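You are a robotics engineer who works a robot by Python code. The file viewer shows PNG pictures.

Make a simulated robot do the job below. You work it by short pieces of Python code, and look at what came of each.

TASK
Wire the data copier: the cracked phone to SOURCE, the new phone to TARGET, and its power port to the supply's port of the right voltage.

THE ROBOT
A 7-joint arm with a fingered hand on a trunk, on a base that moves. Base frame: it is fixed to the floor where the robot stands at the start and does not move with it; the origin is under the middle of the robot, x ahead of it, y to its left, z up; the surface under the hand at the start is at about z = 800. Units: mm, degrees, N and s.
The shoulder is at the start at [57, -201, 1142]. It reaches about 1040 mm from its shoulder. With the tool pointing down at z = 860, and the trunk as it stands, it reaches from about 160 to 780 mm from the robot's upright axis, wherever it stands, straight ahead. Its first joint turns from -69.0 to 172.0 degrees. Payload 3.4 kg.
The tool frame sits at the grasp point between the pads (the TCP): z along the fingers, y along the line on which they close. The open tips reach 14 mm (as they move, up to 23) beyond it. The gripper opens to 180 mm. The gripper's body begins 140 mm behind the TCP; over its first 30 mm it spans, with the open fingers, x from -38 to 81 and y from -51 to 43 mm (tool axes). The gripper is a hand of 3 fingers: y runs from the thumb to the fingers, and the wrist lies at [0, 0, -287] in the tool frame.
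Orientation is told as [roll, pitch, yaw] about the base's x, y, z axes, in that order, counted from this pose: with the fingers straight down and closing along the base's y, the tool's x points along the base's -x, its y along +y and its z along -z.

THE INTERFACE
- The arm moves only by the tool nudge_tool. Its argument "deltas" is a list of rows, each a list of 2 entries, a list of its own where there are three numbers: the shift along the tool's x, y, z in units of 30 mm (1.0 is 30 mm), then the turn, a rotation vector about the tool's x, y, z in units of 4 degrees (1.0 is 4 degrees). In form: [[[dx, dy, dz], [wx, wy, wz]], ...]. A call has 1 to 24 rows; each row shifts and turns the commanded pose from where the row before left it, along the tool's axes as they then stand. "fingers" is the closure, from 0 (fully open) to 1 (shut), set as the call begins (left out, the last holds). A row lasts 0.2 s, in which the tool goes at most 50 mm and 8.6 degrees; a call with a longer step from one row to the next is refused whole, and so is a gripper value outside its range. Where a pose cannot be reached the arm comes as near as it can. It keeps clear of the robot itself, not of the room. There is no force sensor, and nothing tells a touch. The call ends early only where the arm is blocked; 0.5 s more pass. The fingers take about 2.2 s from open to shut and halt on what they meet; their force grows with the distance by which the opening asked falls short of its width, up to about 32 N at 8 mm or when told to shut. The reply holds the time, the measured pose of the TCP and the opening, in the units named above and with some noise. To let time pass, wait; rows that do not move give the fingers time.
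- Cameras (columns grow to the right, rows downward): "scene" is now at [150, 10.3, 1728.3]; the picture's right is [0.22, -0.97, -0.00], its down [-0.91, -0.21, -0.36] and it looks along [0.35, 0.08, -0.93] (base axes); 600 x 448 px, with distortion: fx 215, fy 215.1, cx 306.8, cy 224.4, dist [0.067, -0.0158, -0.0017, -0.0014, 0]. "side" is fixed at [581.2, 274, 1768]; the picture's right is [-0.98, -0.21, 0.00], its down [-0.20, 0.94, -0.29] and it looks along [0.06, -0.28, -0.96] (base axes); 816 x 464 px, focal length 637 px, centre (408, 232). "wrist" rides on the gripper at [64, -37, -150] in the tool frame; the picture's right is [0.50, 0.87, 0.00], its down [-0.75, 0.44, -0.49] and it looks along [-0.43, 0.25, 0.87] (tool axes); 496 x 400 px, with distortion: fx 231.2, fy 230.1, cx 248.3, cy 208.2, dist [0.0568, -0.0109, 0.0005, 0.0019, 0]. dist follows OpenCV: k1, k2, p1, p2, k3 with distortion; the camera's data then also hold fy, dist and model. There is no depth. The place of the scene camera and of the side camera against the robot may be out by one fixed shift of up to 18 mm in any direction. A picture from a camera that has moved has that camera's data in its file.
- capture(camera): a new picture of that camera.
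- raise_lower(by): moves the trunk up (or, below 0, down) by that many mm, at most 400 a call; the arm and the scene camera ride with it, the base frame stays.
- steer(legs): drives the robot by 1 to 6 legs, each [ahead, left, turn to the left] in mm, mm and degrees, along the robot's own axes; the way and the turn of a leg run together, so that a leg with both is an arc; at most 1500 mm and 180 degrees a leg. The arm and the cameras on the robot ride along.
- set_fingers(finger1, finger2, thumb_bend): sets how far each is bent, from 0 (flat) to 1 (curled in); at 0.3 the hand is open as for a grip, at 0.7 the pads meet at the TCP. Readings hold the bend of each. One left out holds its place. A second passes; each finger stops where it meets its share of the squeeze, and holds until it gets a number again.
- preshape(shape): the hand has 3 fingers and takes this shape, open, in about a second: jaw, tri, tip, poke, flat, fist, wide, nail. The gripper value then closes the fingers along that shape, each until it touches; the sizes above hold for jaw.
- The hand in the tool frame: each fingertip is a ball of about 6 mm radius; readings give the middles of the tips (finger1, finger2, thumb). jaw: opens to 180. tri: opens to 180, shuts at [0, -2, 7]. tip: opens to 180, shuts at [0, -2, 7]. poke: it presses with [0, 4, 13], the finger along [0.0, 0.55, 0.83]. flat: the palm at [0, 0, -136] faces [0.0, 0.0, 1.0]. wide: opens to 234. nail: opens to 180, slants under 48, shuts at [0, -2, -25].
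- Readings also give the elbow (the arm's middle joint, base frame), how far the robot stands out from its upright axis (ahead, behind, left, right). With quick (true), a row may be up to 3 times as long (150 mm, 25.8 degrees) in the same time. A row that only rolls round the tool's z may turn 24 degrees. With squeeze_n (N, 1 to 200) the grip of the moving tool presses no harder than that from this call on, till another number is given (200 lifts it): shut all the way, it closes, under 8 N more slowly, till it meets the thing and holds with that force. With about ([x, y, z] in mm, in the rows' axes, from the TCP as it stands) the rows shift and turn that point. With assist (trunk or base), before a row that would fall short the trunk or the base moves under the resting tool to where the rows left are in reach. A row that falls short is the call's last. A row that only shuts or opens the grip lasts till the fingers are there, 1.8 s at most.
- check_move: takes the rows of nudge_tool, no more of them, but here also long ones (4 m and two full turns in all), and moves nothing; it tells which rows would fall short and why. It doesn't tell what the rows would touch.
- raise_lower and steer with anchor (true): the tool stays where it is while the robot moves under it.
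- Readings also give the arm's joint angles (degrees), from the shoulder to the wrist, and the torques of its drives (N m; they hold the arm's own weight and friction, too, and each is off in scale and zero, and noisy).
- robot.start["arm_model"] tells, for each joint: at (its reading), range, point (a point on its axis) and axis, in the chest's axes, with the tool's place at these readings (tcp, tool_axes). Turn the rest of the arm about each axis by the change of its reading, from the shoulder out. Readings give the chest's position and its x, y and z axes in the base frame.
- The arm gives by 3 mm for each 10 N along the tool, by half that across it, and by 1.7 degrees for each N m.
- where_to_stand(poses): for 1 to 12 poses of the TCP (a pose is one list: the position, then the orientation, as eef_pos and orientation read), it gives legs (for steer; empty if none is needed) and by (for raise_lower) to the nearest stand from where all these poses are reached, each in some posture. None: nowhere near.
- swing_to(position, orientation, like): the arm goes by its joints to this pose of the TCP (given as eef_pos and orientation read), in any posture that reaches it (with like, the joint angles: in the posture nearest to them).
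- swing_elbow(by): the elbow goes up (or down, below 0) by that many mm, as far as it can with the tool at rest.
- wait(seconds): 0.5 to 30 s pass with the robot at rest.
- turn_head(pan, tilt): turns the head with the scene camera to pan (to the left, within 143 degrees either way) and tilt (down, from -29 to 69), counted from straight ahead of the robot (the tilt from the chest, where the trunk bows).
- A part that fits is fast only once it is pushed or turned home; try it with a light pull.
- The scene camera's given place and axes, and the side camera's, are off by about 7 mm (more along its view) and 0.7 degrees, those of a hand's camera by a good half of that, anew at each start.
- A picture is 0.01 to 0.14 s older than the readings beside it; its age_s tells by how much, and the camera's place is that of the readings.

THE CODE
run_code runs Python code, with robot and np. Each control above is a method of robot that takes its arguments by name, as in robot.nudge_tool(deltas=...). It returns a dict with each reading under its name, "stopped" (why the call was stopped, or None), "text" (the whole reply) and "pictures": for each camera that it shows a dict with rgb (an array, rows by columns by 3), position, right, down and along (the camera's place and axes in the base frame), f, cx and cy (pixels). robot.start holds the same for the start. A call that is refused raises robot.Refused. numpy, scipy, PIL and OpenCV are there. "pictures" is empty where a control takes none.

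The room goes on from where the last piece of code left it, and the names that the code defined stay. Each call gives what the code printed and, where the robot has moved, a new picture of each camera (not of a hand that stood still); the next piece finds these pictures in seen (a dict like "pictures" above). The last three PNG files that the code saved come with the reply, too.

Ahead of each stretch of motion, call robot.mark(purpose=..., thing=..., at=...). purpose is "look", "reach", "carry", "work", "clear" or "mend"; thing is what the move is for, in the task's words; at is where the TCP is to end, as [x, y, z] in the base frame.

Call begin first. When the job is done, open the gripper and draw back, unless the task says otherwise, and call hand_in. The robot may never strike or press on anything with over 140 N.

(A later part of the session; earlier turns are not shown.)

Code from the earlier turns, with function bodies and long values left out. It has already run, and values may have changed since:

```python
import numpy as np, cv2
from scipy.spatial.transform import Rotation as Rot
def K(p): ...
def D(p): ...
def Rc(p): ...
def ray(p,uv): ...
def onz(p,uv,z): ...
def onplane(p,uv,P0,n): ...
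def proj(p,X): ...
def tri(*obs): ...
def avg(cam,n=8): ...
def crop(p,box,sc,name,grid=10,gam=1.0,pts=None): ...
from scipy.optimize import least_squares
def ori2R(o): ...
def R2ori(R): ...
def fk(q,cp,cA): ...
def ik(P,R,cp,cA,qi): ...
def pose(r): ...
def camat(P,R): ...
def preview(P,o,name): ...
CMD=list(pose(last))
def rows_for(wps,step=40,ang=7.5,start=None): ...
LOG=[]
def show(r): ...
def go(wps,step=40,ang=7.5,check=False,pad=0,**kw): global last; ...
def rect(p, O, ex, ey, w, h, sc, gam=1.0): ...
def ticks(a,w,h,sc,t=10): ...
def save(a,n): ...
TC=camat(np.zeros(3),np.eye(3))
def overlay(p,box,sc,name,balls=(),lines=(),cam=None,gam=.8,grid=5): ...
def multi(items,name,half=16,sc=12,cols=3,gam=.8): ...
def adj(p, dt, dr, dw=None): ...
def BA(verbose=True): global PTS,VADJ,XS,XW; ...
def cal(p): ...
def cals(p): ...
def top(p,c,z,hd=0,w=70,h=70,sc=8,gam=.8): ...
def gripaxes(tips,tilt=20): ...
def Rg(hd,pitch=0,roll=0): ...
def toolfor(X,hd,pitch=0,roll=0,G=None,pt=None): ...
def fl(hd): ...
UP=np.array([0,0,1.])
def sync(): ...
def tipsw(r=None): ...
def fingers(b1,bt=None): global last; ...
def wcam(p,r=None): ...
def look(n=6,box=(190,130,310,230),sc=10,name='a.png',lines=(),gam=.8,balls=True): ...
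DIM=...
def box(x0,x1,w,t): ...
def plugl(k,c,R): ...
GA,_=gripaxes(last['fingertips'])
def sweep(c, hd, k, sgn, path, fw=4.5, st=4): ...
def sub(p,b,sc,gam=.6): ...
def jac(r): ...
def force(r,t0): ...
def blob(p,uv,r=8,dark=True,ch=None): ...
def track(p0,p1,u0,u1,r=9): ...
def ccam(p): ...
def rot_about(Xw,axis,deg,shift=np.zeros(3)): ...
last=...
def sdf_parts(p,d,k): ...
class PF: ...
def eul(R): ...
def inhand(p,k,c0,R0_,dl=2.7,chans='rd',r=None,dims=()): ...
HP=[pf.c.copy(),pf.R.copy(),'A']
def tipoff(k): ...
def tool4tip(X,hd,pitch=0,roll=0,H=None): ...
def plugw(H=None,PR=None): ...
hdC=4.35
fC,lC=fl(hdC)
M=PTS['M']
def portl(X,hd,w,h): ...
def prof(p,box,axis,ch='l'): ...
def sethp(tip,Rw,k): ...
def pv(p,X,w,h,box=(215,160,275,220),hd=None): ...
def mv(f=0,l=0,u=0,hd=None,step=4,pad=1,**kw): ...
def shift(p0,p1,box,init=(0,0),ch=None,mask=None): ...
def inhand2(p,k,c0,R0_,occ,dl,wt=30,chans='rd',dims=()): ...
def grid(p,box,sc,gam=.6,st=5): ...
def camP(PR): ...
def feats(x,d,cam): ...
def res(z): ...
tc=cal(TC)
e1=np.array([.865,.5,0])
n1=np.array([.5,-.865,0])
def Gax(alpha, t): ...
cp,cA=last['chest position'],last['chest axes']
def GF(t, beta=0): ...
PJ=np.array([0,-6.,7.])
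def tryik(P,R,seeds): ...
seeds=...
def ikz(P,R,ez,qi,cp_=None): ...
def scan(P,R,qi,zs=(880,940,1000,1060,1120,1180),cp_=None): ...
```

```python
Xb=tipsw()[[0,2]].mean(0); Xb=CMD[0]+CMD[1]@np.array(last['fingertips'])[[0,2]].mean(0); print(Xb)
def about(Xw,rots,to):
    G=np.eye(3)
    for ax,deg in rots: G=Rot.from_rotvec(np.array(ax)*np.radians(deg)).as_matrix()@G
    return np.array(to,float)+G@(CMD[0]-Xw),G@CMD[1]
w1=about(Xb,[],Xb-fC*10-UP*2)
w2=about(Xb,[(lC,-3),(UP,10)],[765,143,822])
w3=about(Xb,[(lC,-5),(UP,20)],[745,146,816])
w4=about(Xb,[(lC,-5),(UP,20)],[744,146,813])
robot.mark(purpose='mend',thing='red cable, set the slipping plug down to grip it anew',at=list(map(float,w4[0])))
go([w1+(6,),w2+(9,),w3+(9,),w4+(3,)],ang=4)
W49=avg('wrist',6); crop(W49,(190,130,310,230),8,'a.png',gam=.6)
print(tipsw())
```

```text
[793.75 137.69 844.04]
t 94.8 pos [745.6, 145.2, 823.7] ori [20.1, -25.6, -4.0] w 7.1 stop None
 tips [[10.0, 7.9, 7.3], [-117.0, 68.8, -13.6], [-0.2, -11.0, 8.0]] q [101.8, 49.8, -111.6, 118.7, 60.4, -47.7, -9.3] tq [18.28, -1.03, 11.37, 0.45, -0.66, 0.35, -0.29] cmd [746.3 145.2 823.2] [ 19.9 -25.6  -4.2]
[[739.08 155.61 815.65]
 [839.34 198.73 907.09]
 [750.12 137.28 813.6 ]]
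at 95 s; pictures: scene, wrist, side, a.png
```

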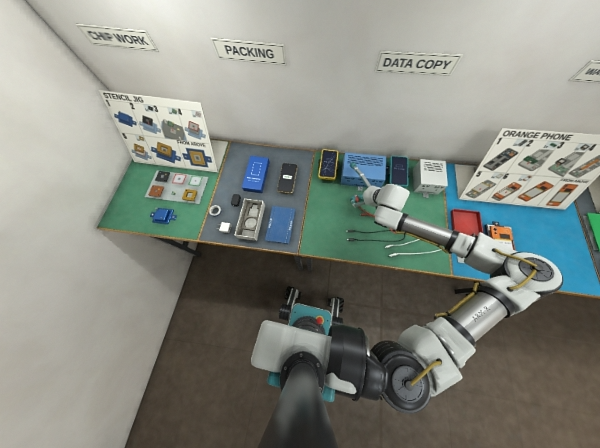

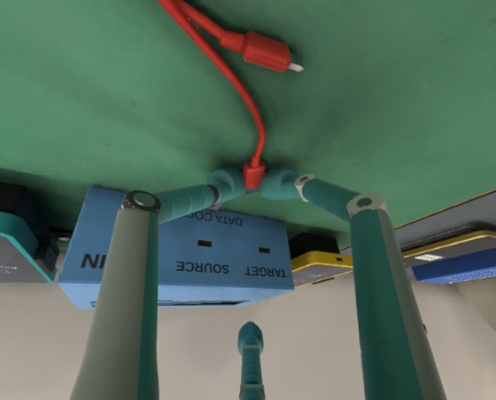

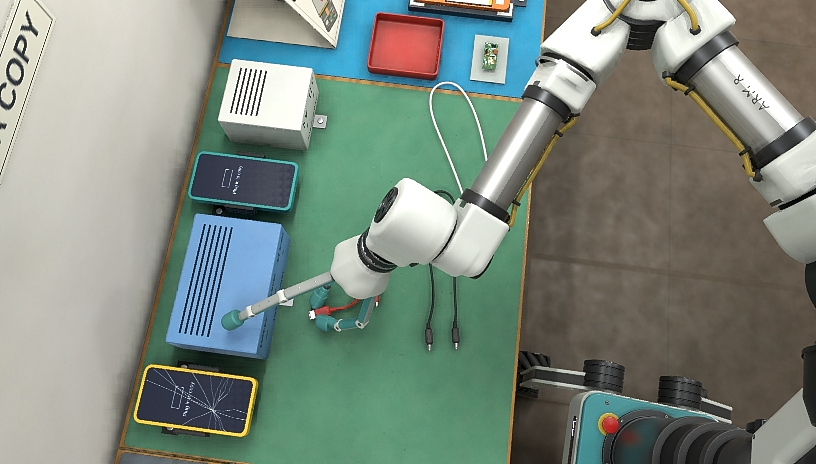

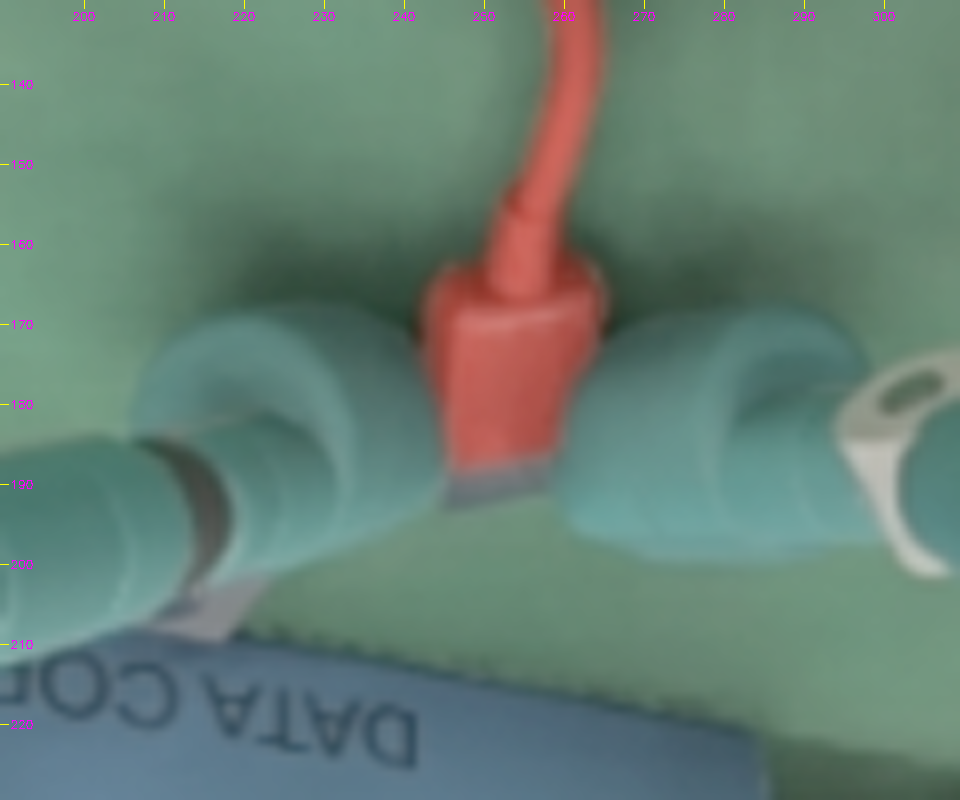

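```python
robot.mark(purpose='mend',thing='red cable, let go of the plug',at=list(map(float,CMD[0])))
r=fingers(.60,.58)
W50=avg('wrist',8); S50=avg('side',10); crop(W50,(190,120,310,220),8,'a.png',gam=.6); crop(S50,(290,270,400,345),9,'b.png')
```

```text
bend [0.6, 0.0, 0.57] tips [[25.5, 14.4, 7.2], [-119.1, 68.8, -14.4], [0.2, -38.7, 8.6]] dist 58.8 pos [745.9, 148.5, 826.8] [20.2, -25.9, -3.9] None
at 96 s; pictures: scene, wrist, side, a.png, b.png
```

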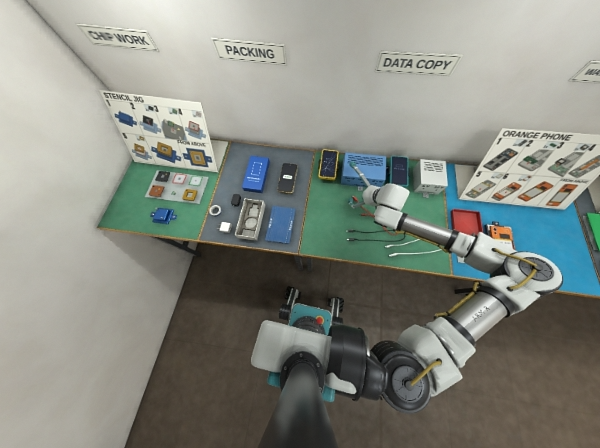

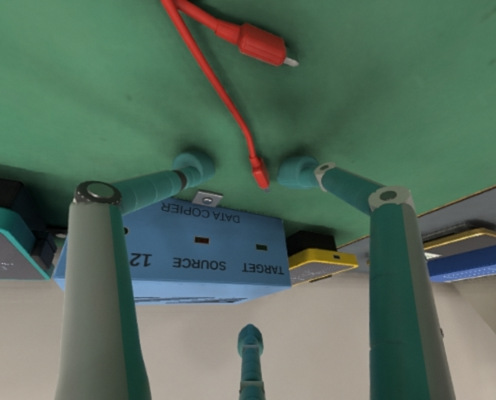

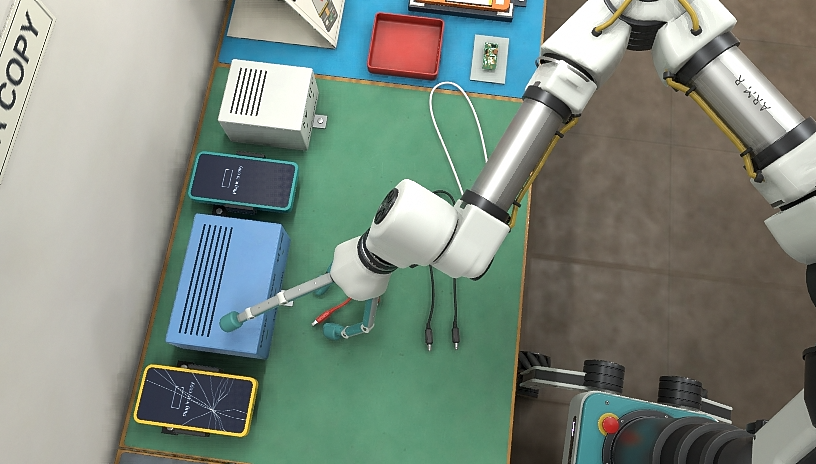

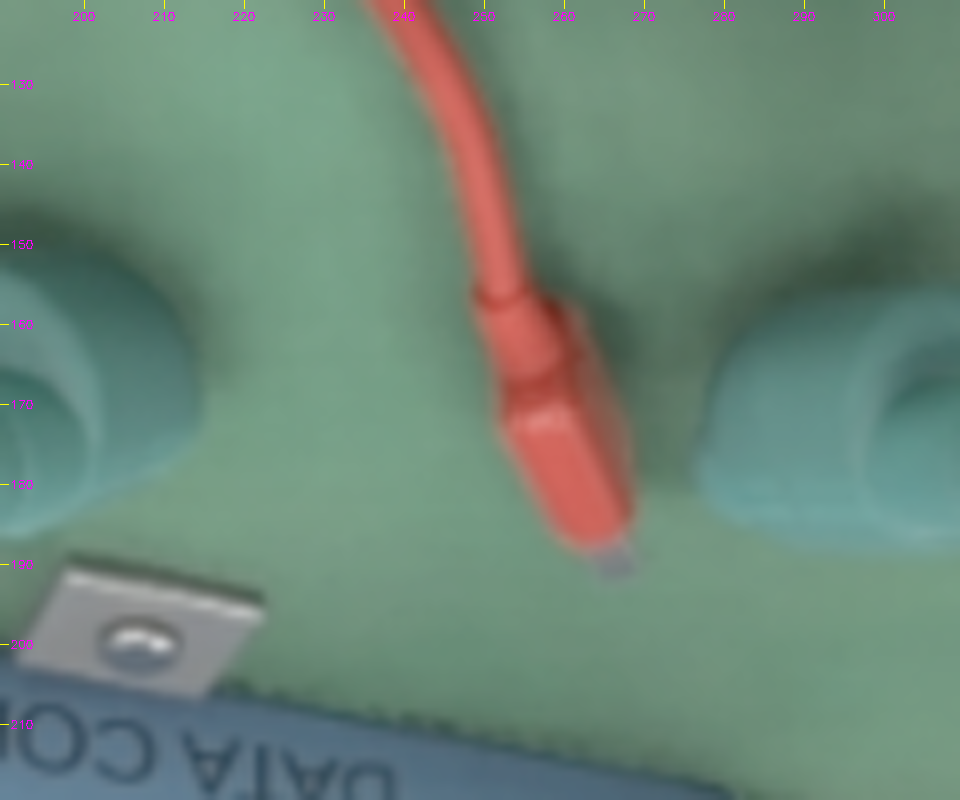

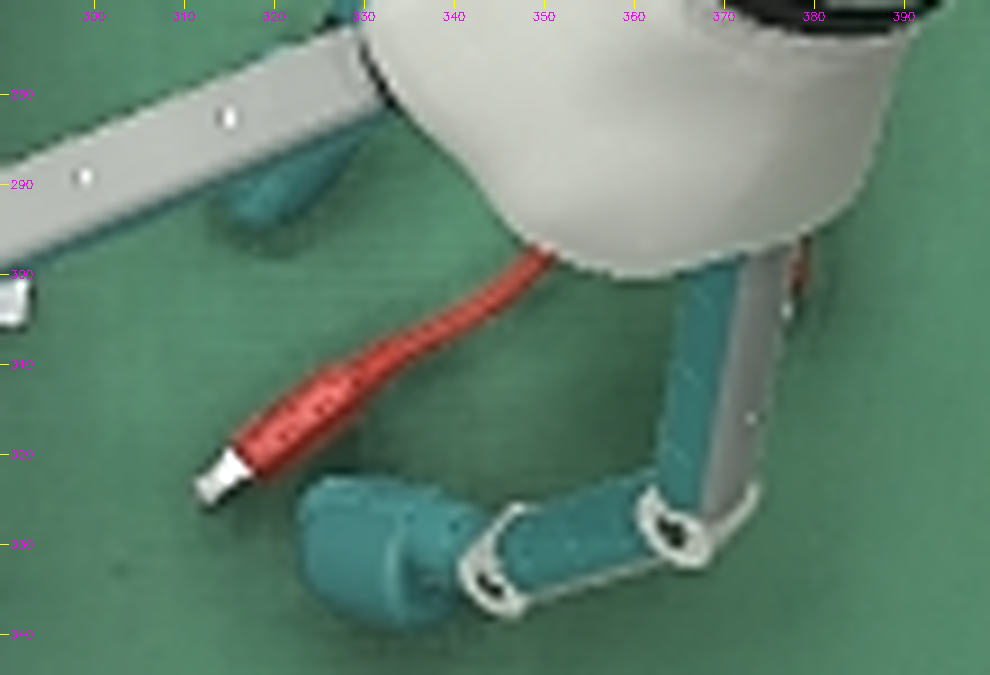

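```python
s=cals(S50)
a=onz(s,(316.8,320.3),815.5); b=onz(s,(328.2,311.3),815.5); cA_=(a+b)/2; hdA=np.degrees(np.arctan2(*(a-b)[1::-1])); print(a,b,cA_,hdA,np.linalg.norm(a-b))
def sf(f1=None,f2=None,th=None):
    global last
    kw={k:v for k,v in dict(finger1=f1,finger2=f2,thumb_bend=th).items() if v is not None}
    r=robot.set_fingers(**kw); last=r; LOG.append(r); print('bend',r['bend'],'tips',r['fingertips'],'pos',r['eef_pos'],r['orientation'],r['stopped']); return r
f_,l_=fl(hdA)
Xg=np.array([cA_[0],cA_[1],812.5])-f_*3
wpre=toolfor(Xg+UP*30-f_*8-l_*4,hdA,G=GF(40),pt=PJ)
robot.mark(purpose='reach',thing='red cable, copier plug',at=list(map(float,toolfor(Xg,hdA,G=GF(40),pt=PJ)[0])))
P,R=CMD
wl=(P+np.array([-10,-4,48.]),R@Rot.from_euler('z',10,degrees=True).as_matrix())
print(Rot.from_matrix(R.T@wpre[1]).as_rotvec()*57.3)
go([wl,wpre],ang=8,check=True)
```

```text
[741.9  159.93 815.5 ] [728.5  143.29 815.5 ] [735.2  151.61 815.5 ] 51.14354814638788 21.361488116863207
[ -6.04  13.89 131.53]
18 every row is in reach
fingertips at the last pose, as now bent (base frame): [[760.0, 143.0, 859.0], [724.0, 12.0, 783.0], [707.0, 161.0, 842.0]]
at 96 s; pictures: scene, wrist, side
```

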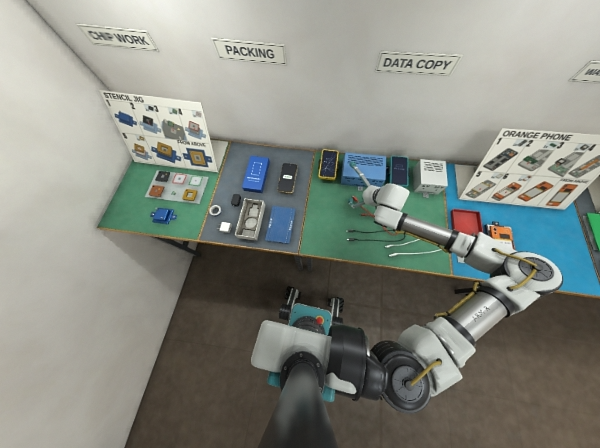

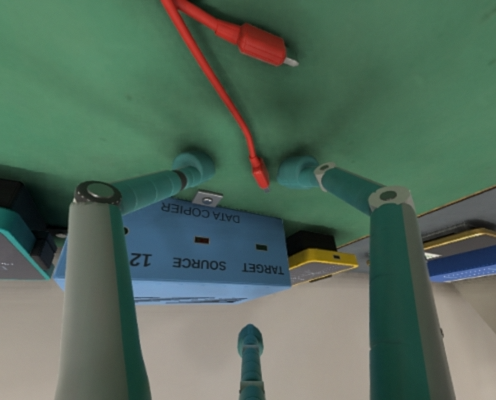

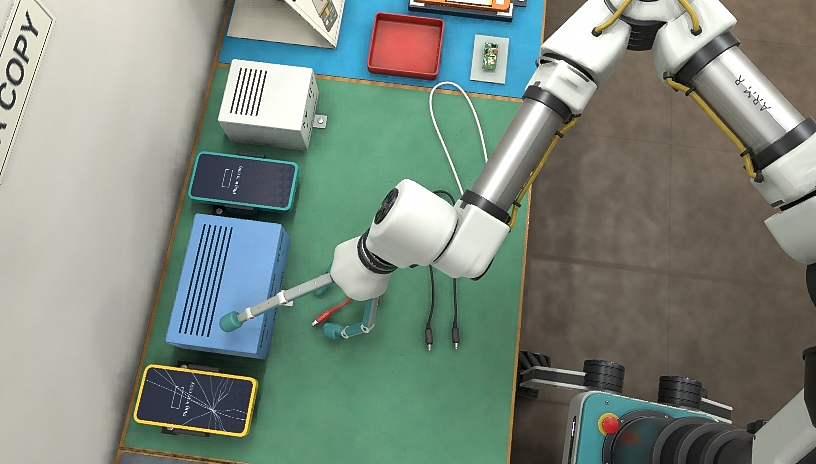

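```python
wg=toolfor(Xg,hdA,G=GF(40),pt=PJ)
wmid=toolfor([745,135,865],25,-3,45,G=GF(40),pt=PJ)
wins=toolfor(M-fC*40+UP*12,hdC,-6,87,G=GF(40),pt=PJ)
wfin=toolfor(M-fC*14,hdC,-6,87,G=GF(40),pt=PJ)
go([wl,wpre,wg,(wg[0]+UP*25,wg[1]),wmid,wins,wfin],step=200,ang=30,check=True)
```

```text
13 every row is in reach
fingertips at the last pose, as now bent (base frame): [[812.0, 119.0, 820.0], [677.0, 182.0, 775.0], [798.0, 138.0, 874.0]]
at 96 s; pictures: scene, wrist, side
```

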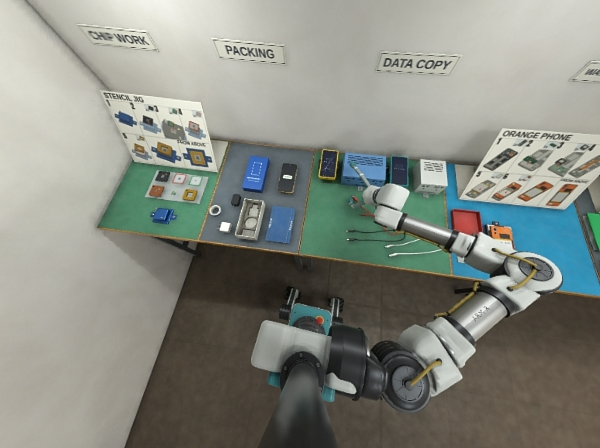

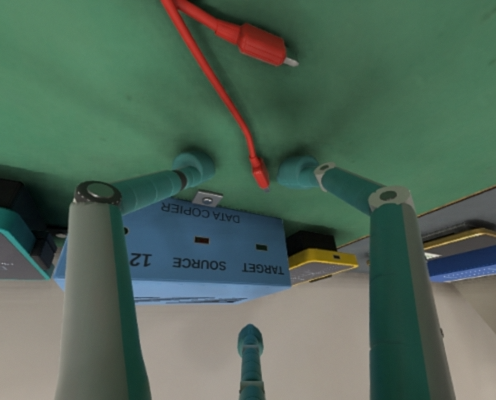

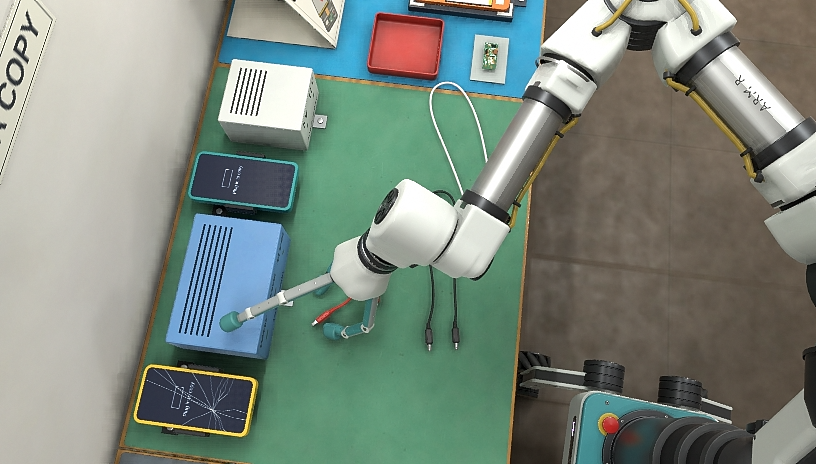

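```python
go([wl],step=25)
sf(.69,.69,.60)
Pm=(CMD[0]+wpre[0])/2; Pm[2]=CMD[0][2]
Rm=CMD[1]@Rot.from_rotvec(Rot.from_matrix(CMD[1].T@wpre[1]).as_rotvec()*.5).as_matrix()
r=go([(Pm,Rm),wpre],ang=8.3,pad=1); t0=np.array(r['joint torques']); print(r['bend'],r['elbow'])
W51=avg('wrist',8); q=ccam(W51)
overlay(W51,(170,110,330,260),6,'a.png',[(t,6) for t in CMD[0]+np.array(r['fingertips'])@CMD[1].T],plugl('A',np.r_[cA_[:2],808.9],Rg(hdA,0,90)),cam=q)
```

```text
t 97.3 pos [735.0, 142.7, 870.3] ori [24.0, -22.0, -14.3] w 41.7 stop None
 tips [[25.5, 14.4, 7.2], [-119.1, 68.8, -14.4], [0.4, -35.7, 7.2]] q [104.9, 51.8, -107.6, 122.0, 65.8, -52.6, -1.2] tq [18.23, -2.16, 11.96, -0.81, -0.81, 0.25, -0.22] cmd [736.3 141.2 871.2] [ 24.  -21.9 -14.3]
bend [0.69, 0.61, 0.6] tips [[8.3, 3.8, 7.1], [-20.6, 11.7, 15.3], [-0.1, -28.7, 6.5]] pos [735.3, 142.2, 870.2] [24.0, -21.9, -14.3] None
t 102.7 pos [732.2, 133.9, 849.5] ori [-0.4, 40.2, -128.9] w 19.4 stop None
 tips [[8.3, 3.8, 7.1], [-7.4, 3.4, 7.4], [-0.1, -28.7, 6.5]] q [90.4, 59.1, -95.6, 119.7, 71.7, -42.7, 104.9] tq [16.44, 1.26, 12.15, 1.01, -0.89, 0.44, -0.17] cmd [733.3 133.3 847.9] [   0.    40.  -128.9]
[0.69, 0.69, 0.6] [358.9, -268.2, 1116.7]
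at 103 s; pictures: scene, wrist, side, a.png
```

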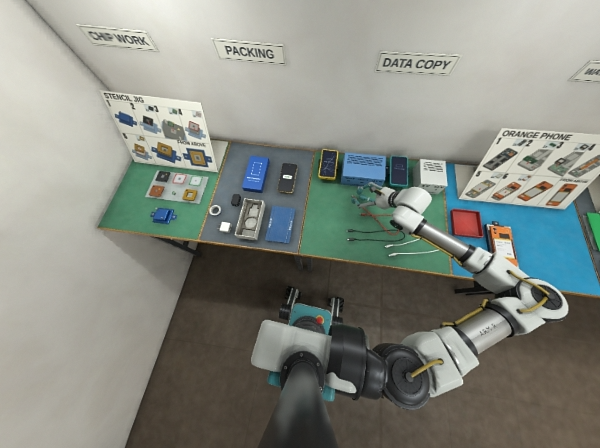

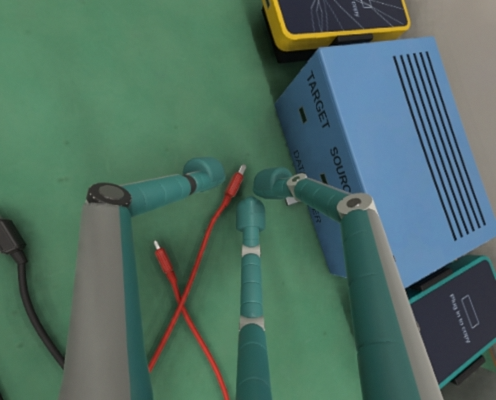

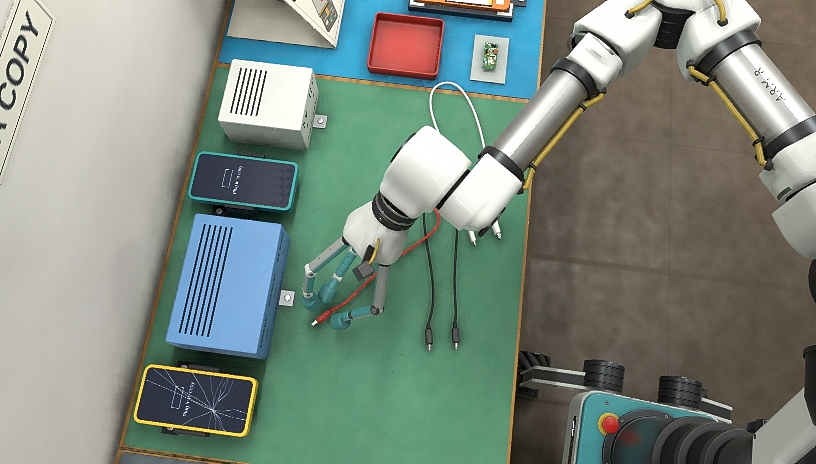

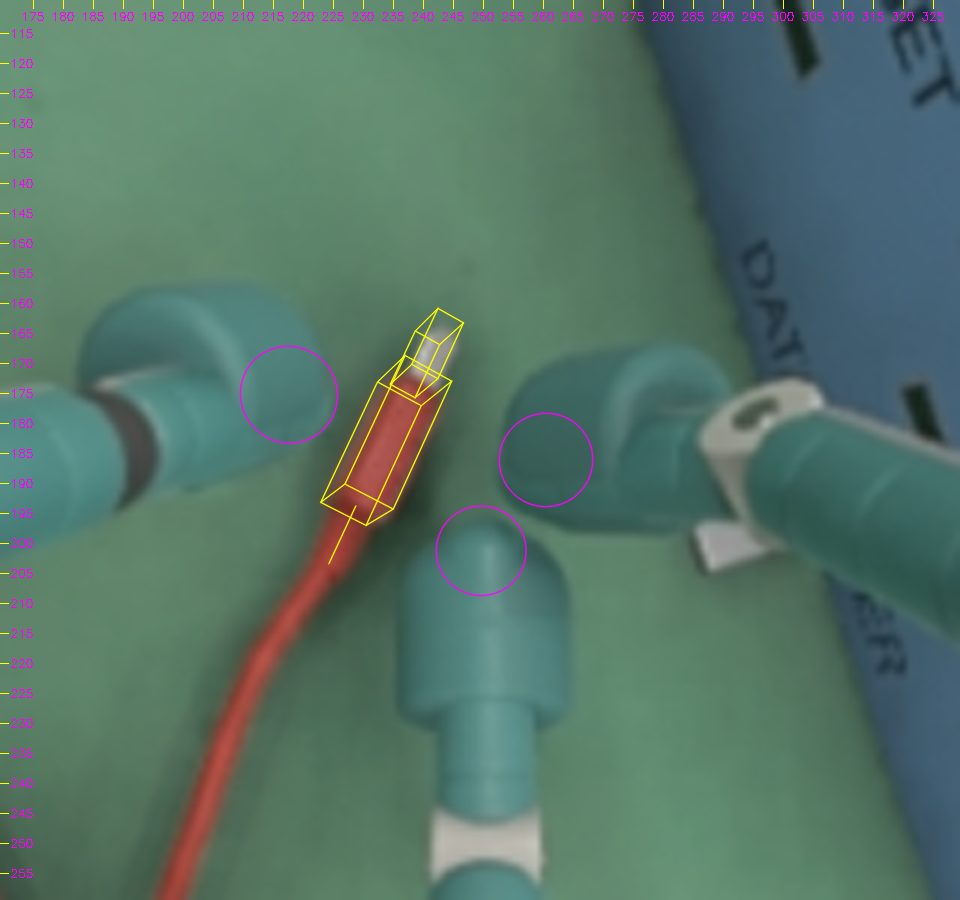

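```python
PJ=np.array([0,-7.3,7.]); hdA=50.5; f_,l_=fl(hdA)
Xg=np.array([cA_[0],cA_[1],812.3])-f_*2.5
wg=toolfor(Xg,hdA,G=GF(38),pt=PJ)
r=go([(wg[0]-l_*3+UP*14,wg[1],10),(wg[0]-l_*2.5+UP*2,wg[1],6),(wg[0],wg[1],3)],pad=1,squeeze_n=20); print(force(r,t0),tipsw())
W52=avg('wrist',8); q=ccam(W52)
overlay(W52,(190,130,300,240),9,'a.png',[(t,6) for t in CMD[0]+np.array(r['fingertips'])@CMD[1].T],plugl('A',np.r_[cA_[:2],808.9],Rg(hdA,0,90)),cam=q)
```

```text
t 104.4 pos [736.2, 141.1, 818.1] ori [-0.2, 38.2, -129.3] w 19.4 stop None
 tips [[8.3, 3.8, 7.1], [-7.4, 3.4, 7.4], [-0.1, -28.7, 6.5]] q [89.3, 56.3, -97.9, 117.7, 68.3, -42.4, 107.5] tq [17.1, 0.47, 12.02, 1.2, -0.87, 0.43, -0.21] cmd [736.5 141.7 817.8] [   0.    38.  -129.5]
(array([ 0.1, -0.3,  0.1]), array([ 0.8, -0.6, -0.1,  0. , -0. , -0. , -0. ])) [[746.04 147.16 817.64]
 [738.03 138.01 807.7 ]
 [716.43 162.29 813.01]]
at 104 s; pictures: scene, wrist, side, a.png
```

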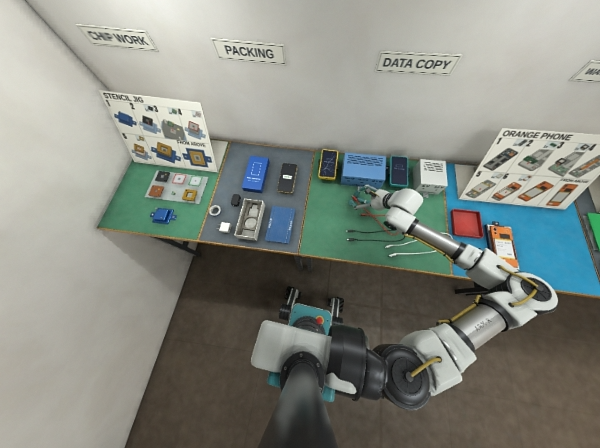

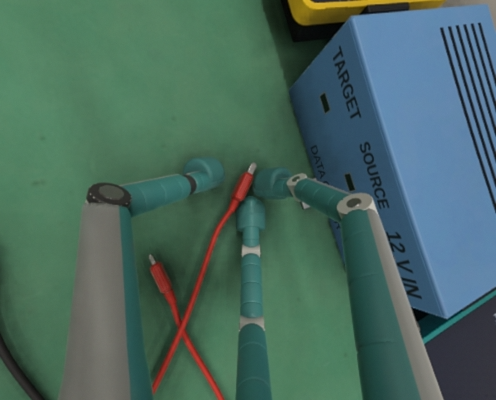

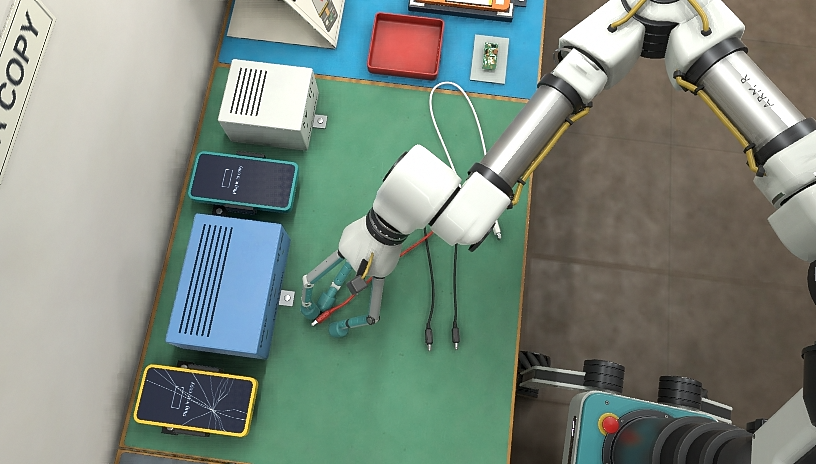

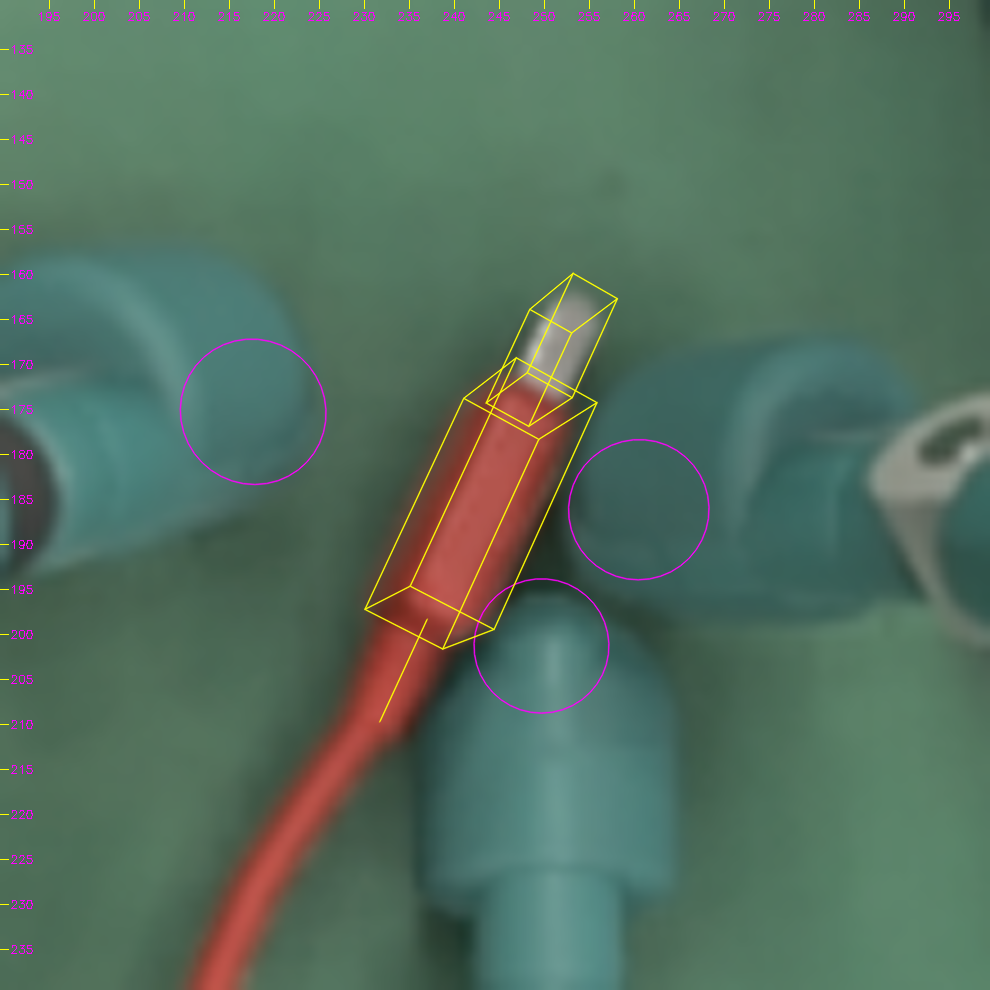

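```python
r=sf(.705,.705,.70); print(force(r,t0),r['grip_width'])
W53=avg('wrist',8); q=ccam(W53)
overlay(W53,(190,130,300,240),9,'a.png',[(t,6) for t in CMD[0]+np.array(r['fingertips'])@CMD[1].T],plugl('A',np.r_[cA_[:2],808.9],Rg(hdA,0,90)),cam=q)
```

```text
bend [0.69, 0.69, 0.69] tips [[5.4, 6.5, 7.0], [-5.0, 5.9, 6.5], [-0.4, -10.1, 7.7]] pos [736.0, 140.7, 817.8] [-0.2, 38.2, -129.3] None
(array([-0.2, -0.5,  0.2]), array([ 1.1, -0.2, -0.2, -0.1,  0.1, -0. , -0. ])) 1.7
at 106 s; pictures: scene, wrist, side, a.png
```

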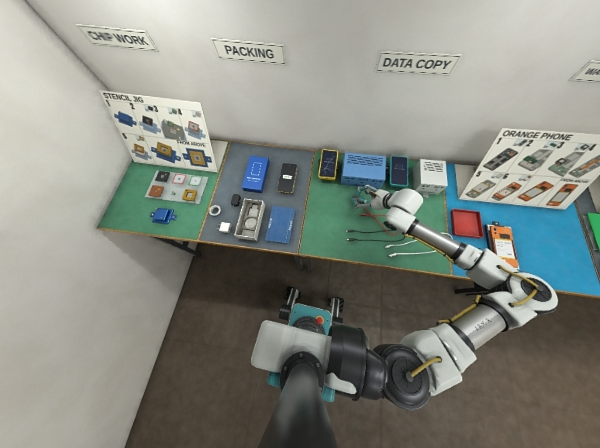

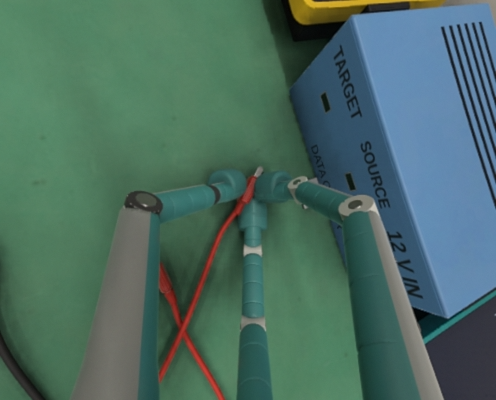

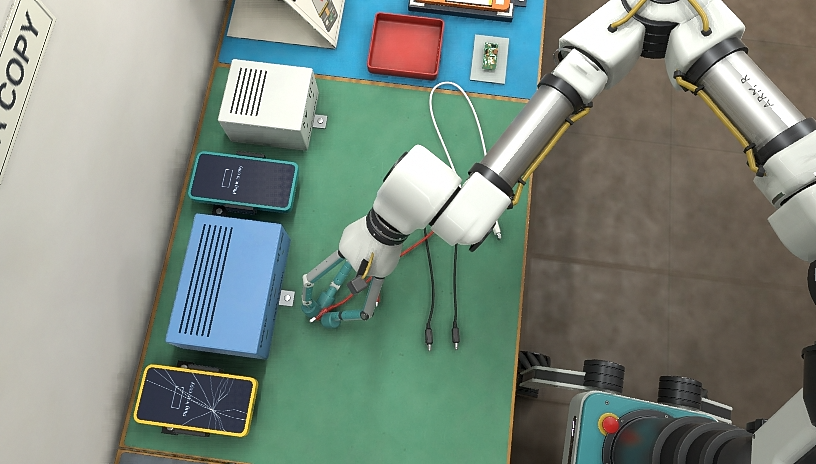

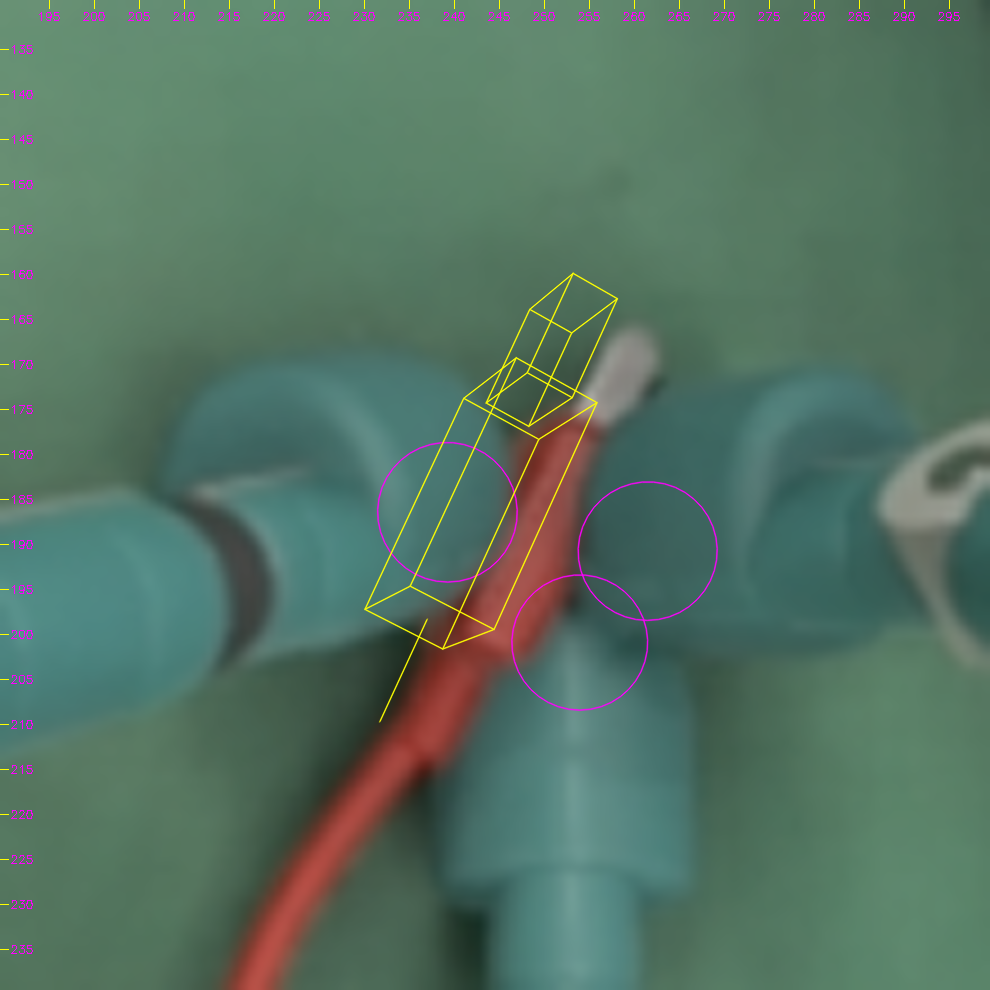

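```python
DIM['A'].update(L=21.5,sl=9.5)
q=ccam(W53)
a=onz(q,(253.7,177.5),816.7); b=onz(q,(245.3,201),816.7); c=onz(q,(259.8,166.3),814.85); d=onz(q,(236.5,213.5),811.4); print(a,b,c,d,[np.degrees(np.arctan2(*(x-y)[1::-1])) for x,y in((a,b),(c,d))])
class PF2(PF):
    def setmask(s_):
        B=s_.render(s_.c,s_.R); m=(B[...,0]+B[...,5]+B[...,7])>.3
        w=cv2.dilate(m.astype(np.uint8),cv2.getStructuringElement(cv2.MORPH_ELLIPSE,(7,7))).astype(float)
        for u,r in s_.occ: w[np.linalg.norm(s_.px-u,axis=-1)<r]=0
        s_.w=w.ravel()>0
c0=np.r_[((a+b)/2)[:2],808.9]; R0w=Rg(47,0,-90)
pf=PF2(W53,q,'A',c0,R0w,occ=[(np.array([234.5,184.]),13.5),(np.array([268.5,188.]),15.5)],chans='rd')
pf.fit(lambda c,R:np.array([(c[2]-809)*30,eul(R)[1]*3]))
pf.show('a.png'); print(pf.c,eul(pf.R),pf.rms)
save(np.hstack([grid(p,(226,156,272,222),14,.6) for p in(W52,W53)]),'b.png')
```

```text
[742.97 155.37 816.7 ] [731.73 139.23 816.7 ] [751.02 163.3  814.85] [724.17 131.63 811.4 ] [np.float64(55.156126218824625), np.float64(49.7089104981843)]
[736.88 147.49 809.01] [ 48.91   0.1  -83.79] 16.19541575078216
at 106 s; pictures: a.png, b.png
```

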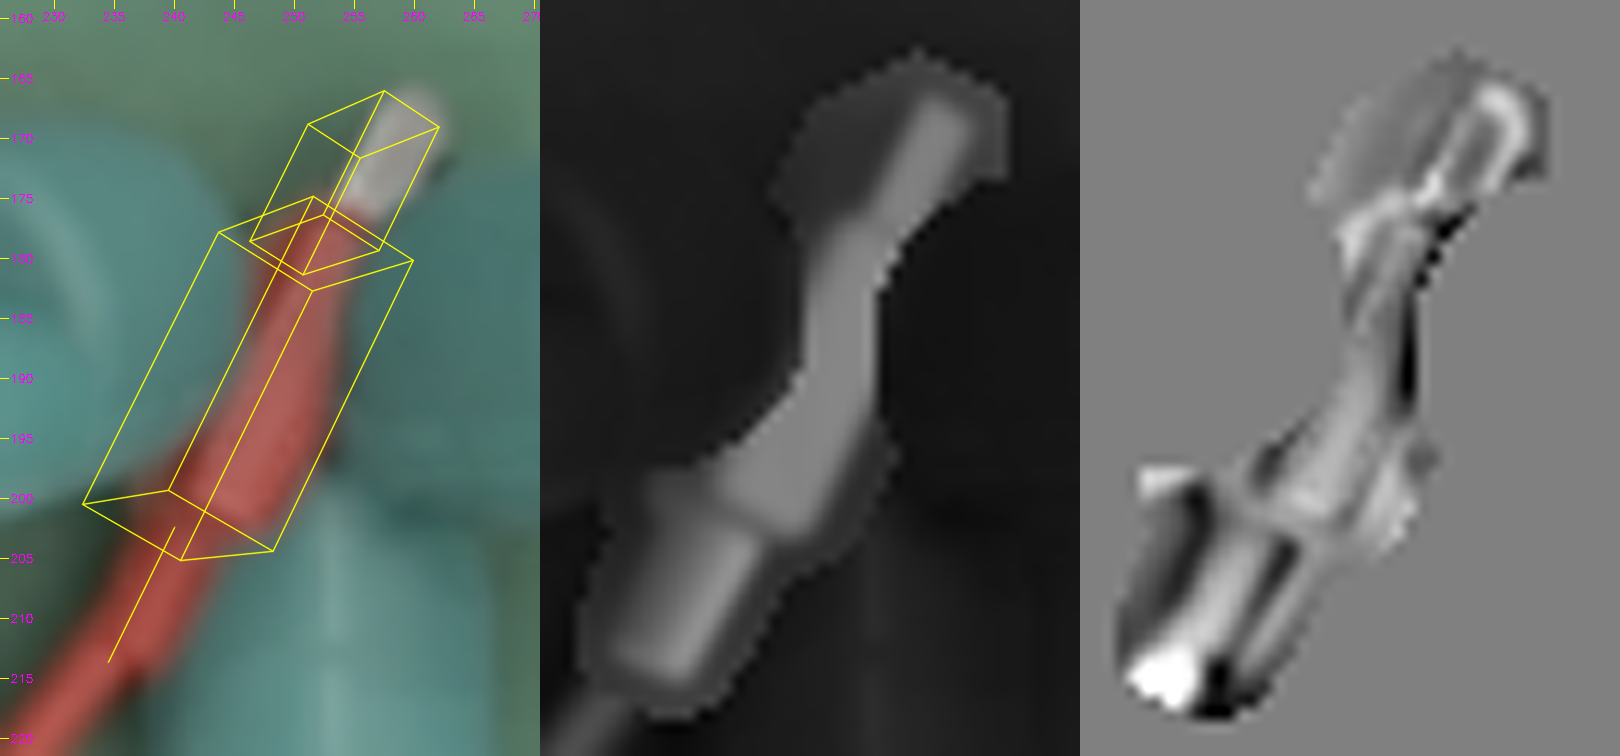

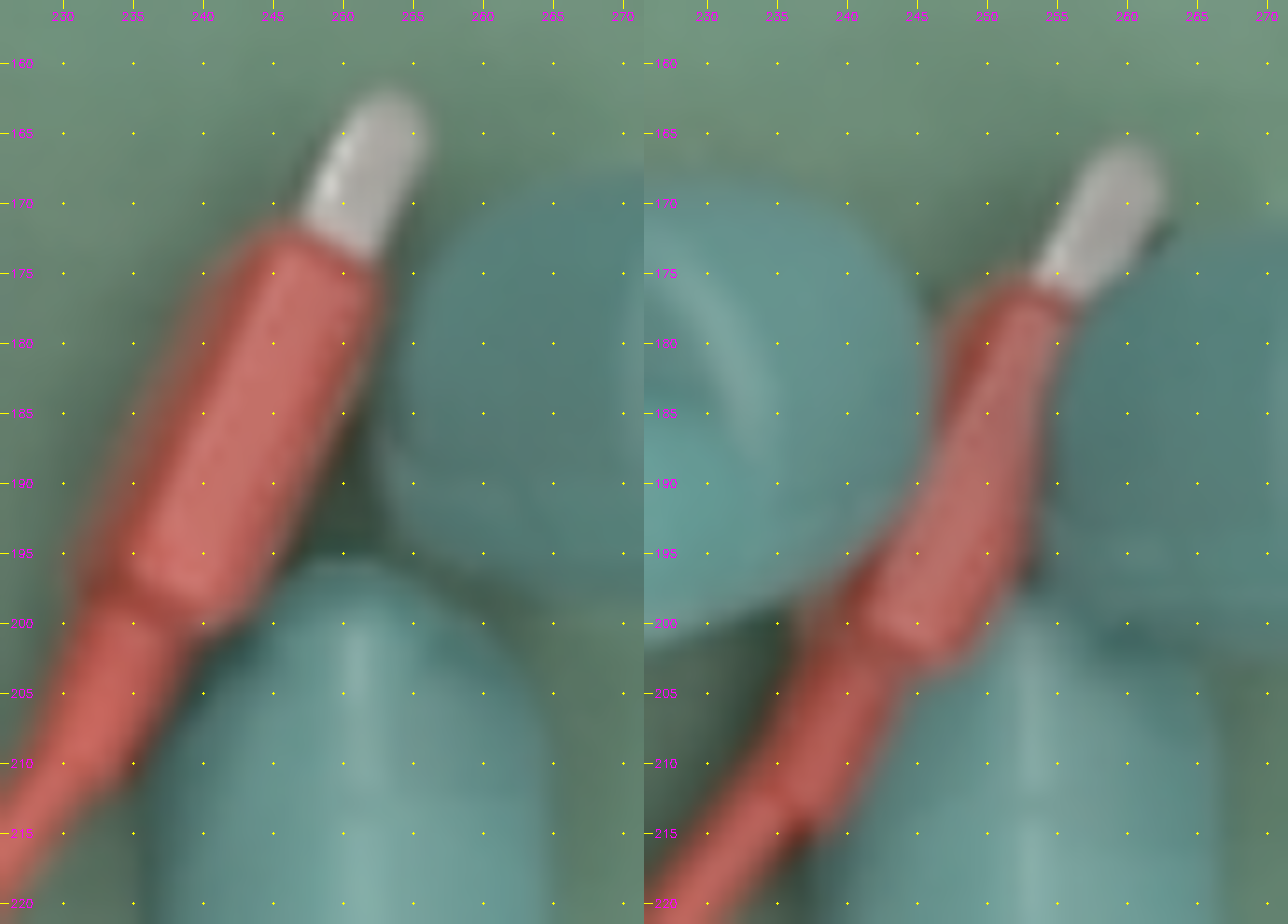

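```python
sethp(np.array([750.6,163.7,809.]),Rg(49.7,0,-84),'A'); print(HP[0])
tp,e=plugw()
wps=[tool4tip(tp+UP*22,49.7,0,-80)+(10,),tool4tip([765,152,858],30,-1,-45),tool4tip(M-fC*32+UP*12,hdC+2,-2,-6),tool4tip(M-fC*22+UP*4,hdC,-2,0)+(5,)]
robot.mark(purpose='carry',thing='red cable, copier plug to SOURCE',at=list(map(float,wps[-1][0])))
go(wps,step=22,ang=5.5,check=True)
r=go(wps,step=22,ang=5.5); print(r['elbow'],r['chest position']); t0=np.array(r['joint torques'])
W54=avg('wrist',10); S54=avg('side',10)
pv(W54,M,12.7,5.2,box=(225,125,295,215)); crop(S54,(260,255,340,325),12,'c.png',gam=.8)
```

```text
[-0.95 -3.39 10.45]
23 every row is in reach
fingertips at the last pose, as now bent (base frame): [[770.0, 126.0, 839.0], [760.0, 132.0, 838.0], [766.0, 132.0, 854.0]]
t 111.1 pos [759.8, 123.8, 843.3] ori [-84.8, 2.7, 146.8] w 1.9 stop None
 tips [[5.2, 4.4, 6.7], [-6.2, 3.4, 7.3], [0.2, -11.1, 7.0]] q [44.0, 58.5, -50.0, 100.0, 149.0, -23.6, 90.3] tq [14.78, 11.07, 11.09, 4.1, 0.37, 0.11, -0.22] cmd [761.1 122.9 844. ] [-84.5   2.7 146.6]
[285.9, -269.6, 977.5] [120.8, 239.4, 1143.2]
at 111 s; pictures: scene, wrist, side, a.png, c.png
```

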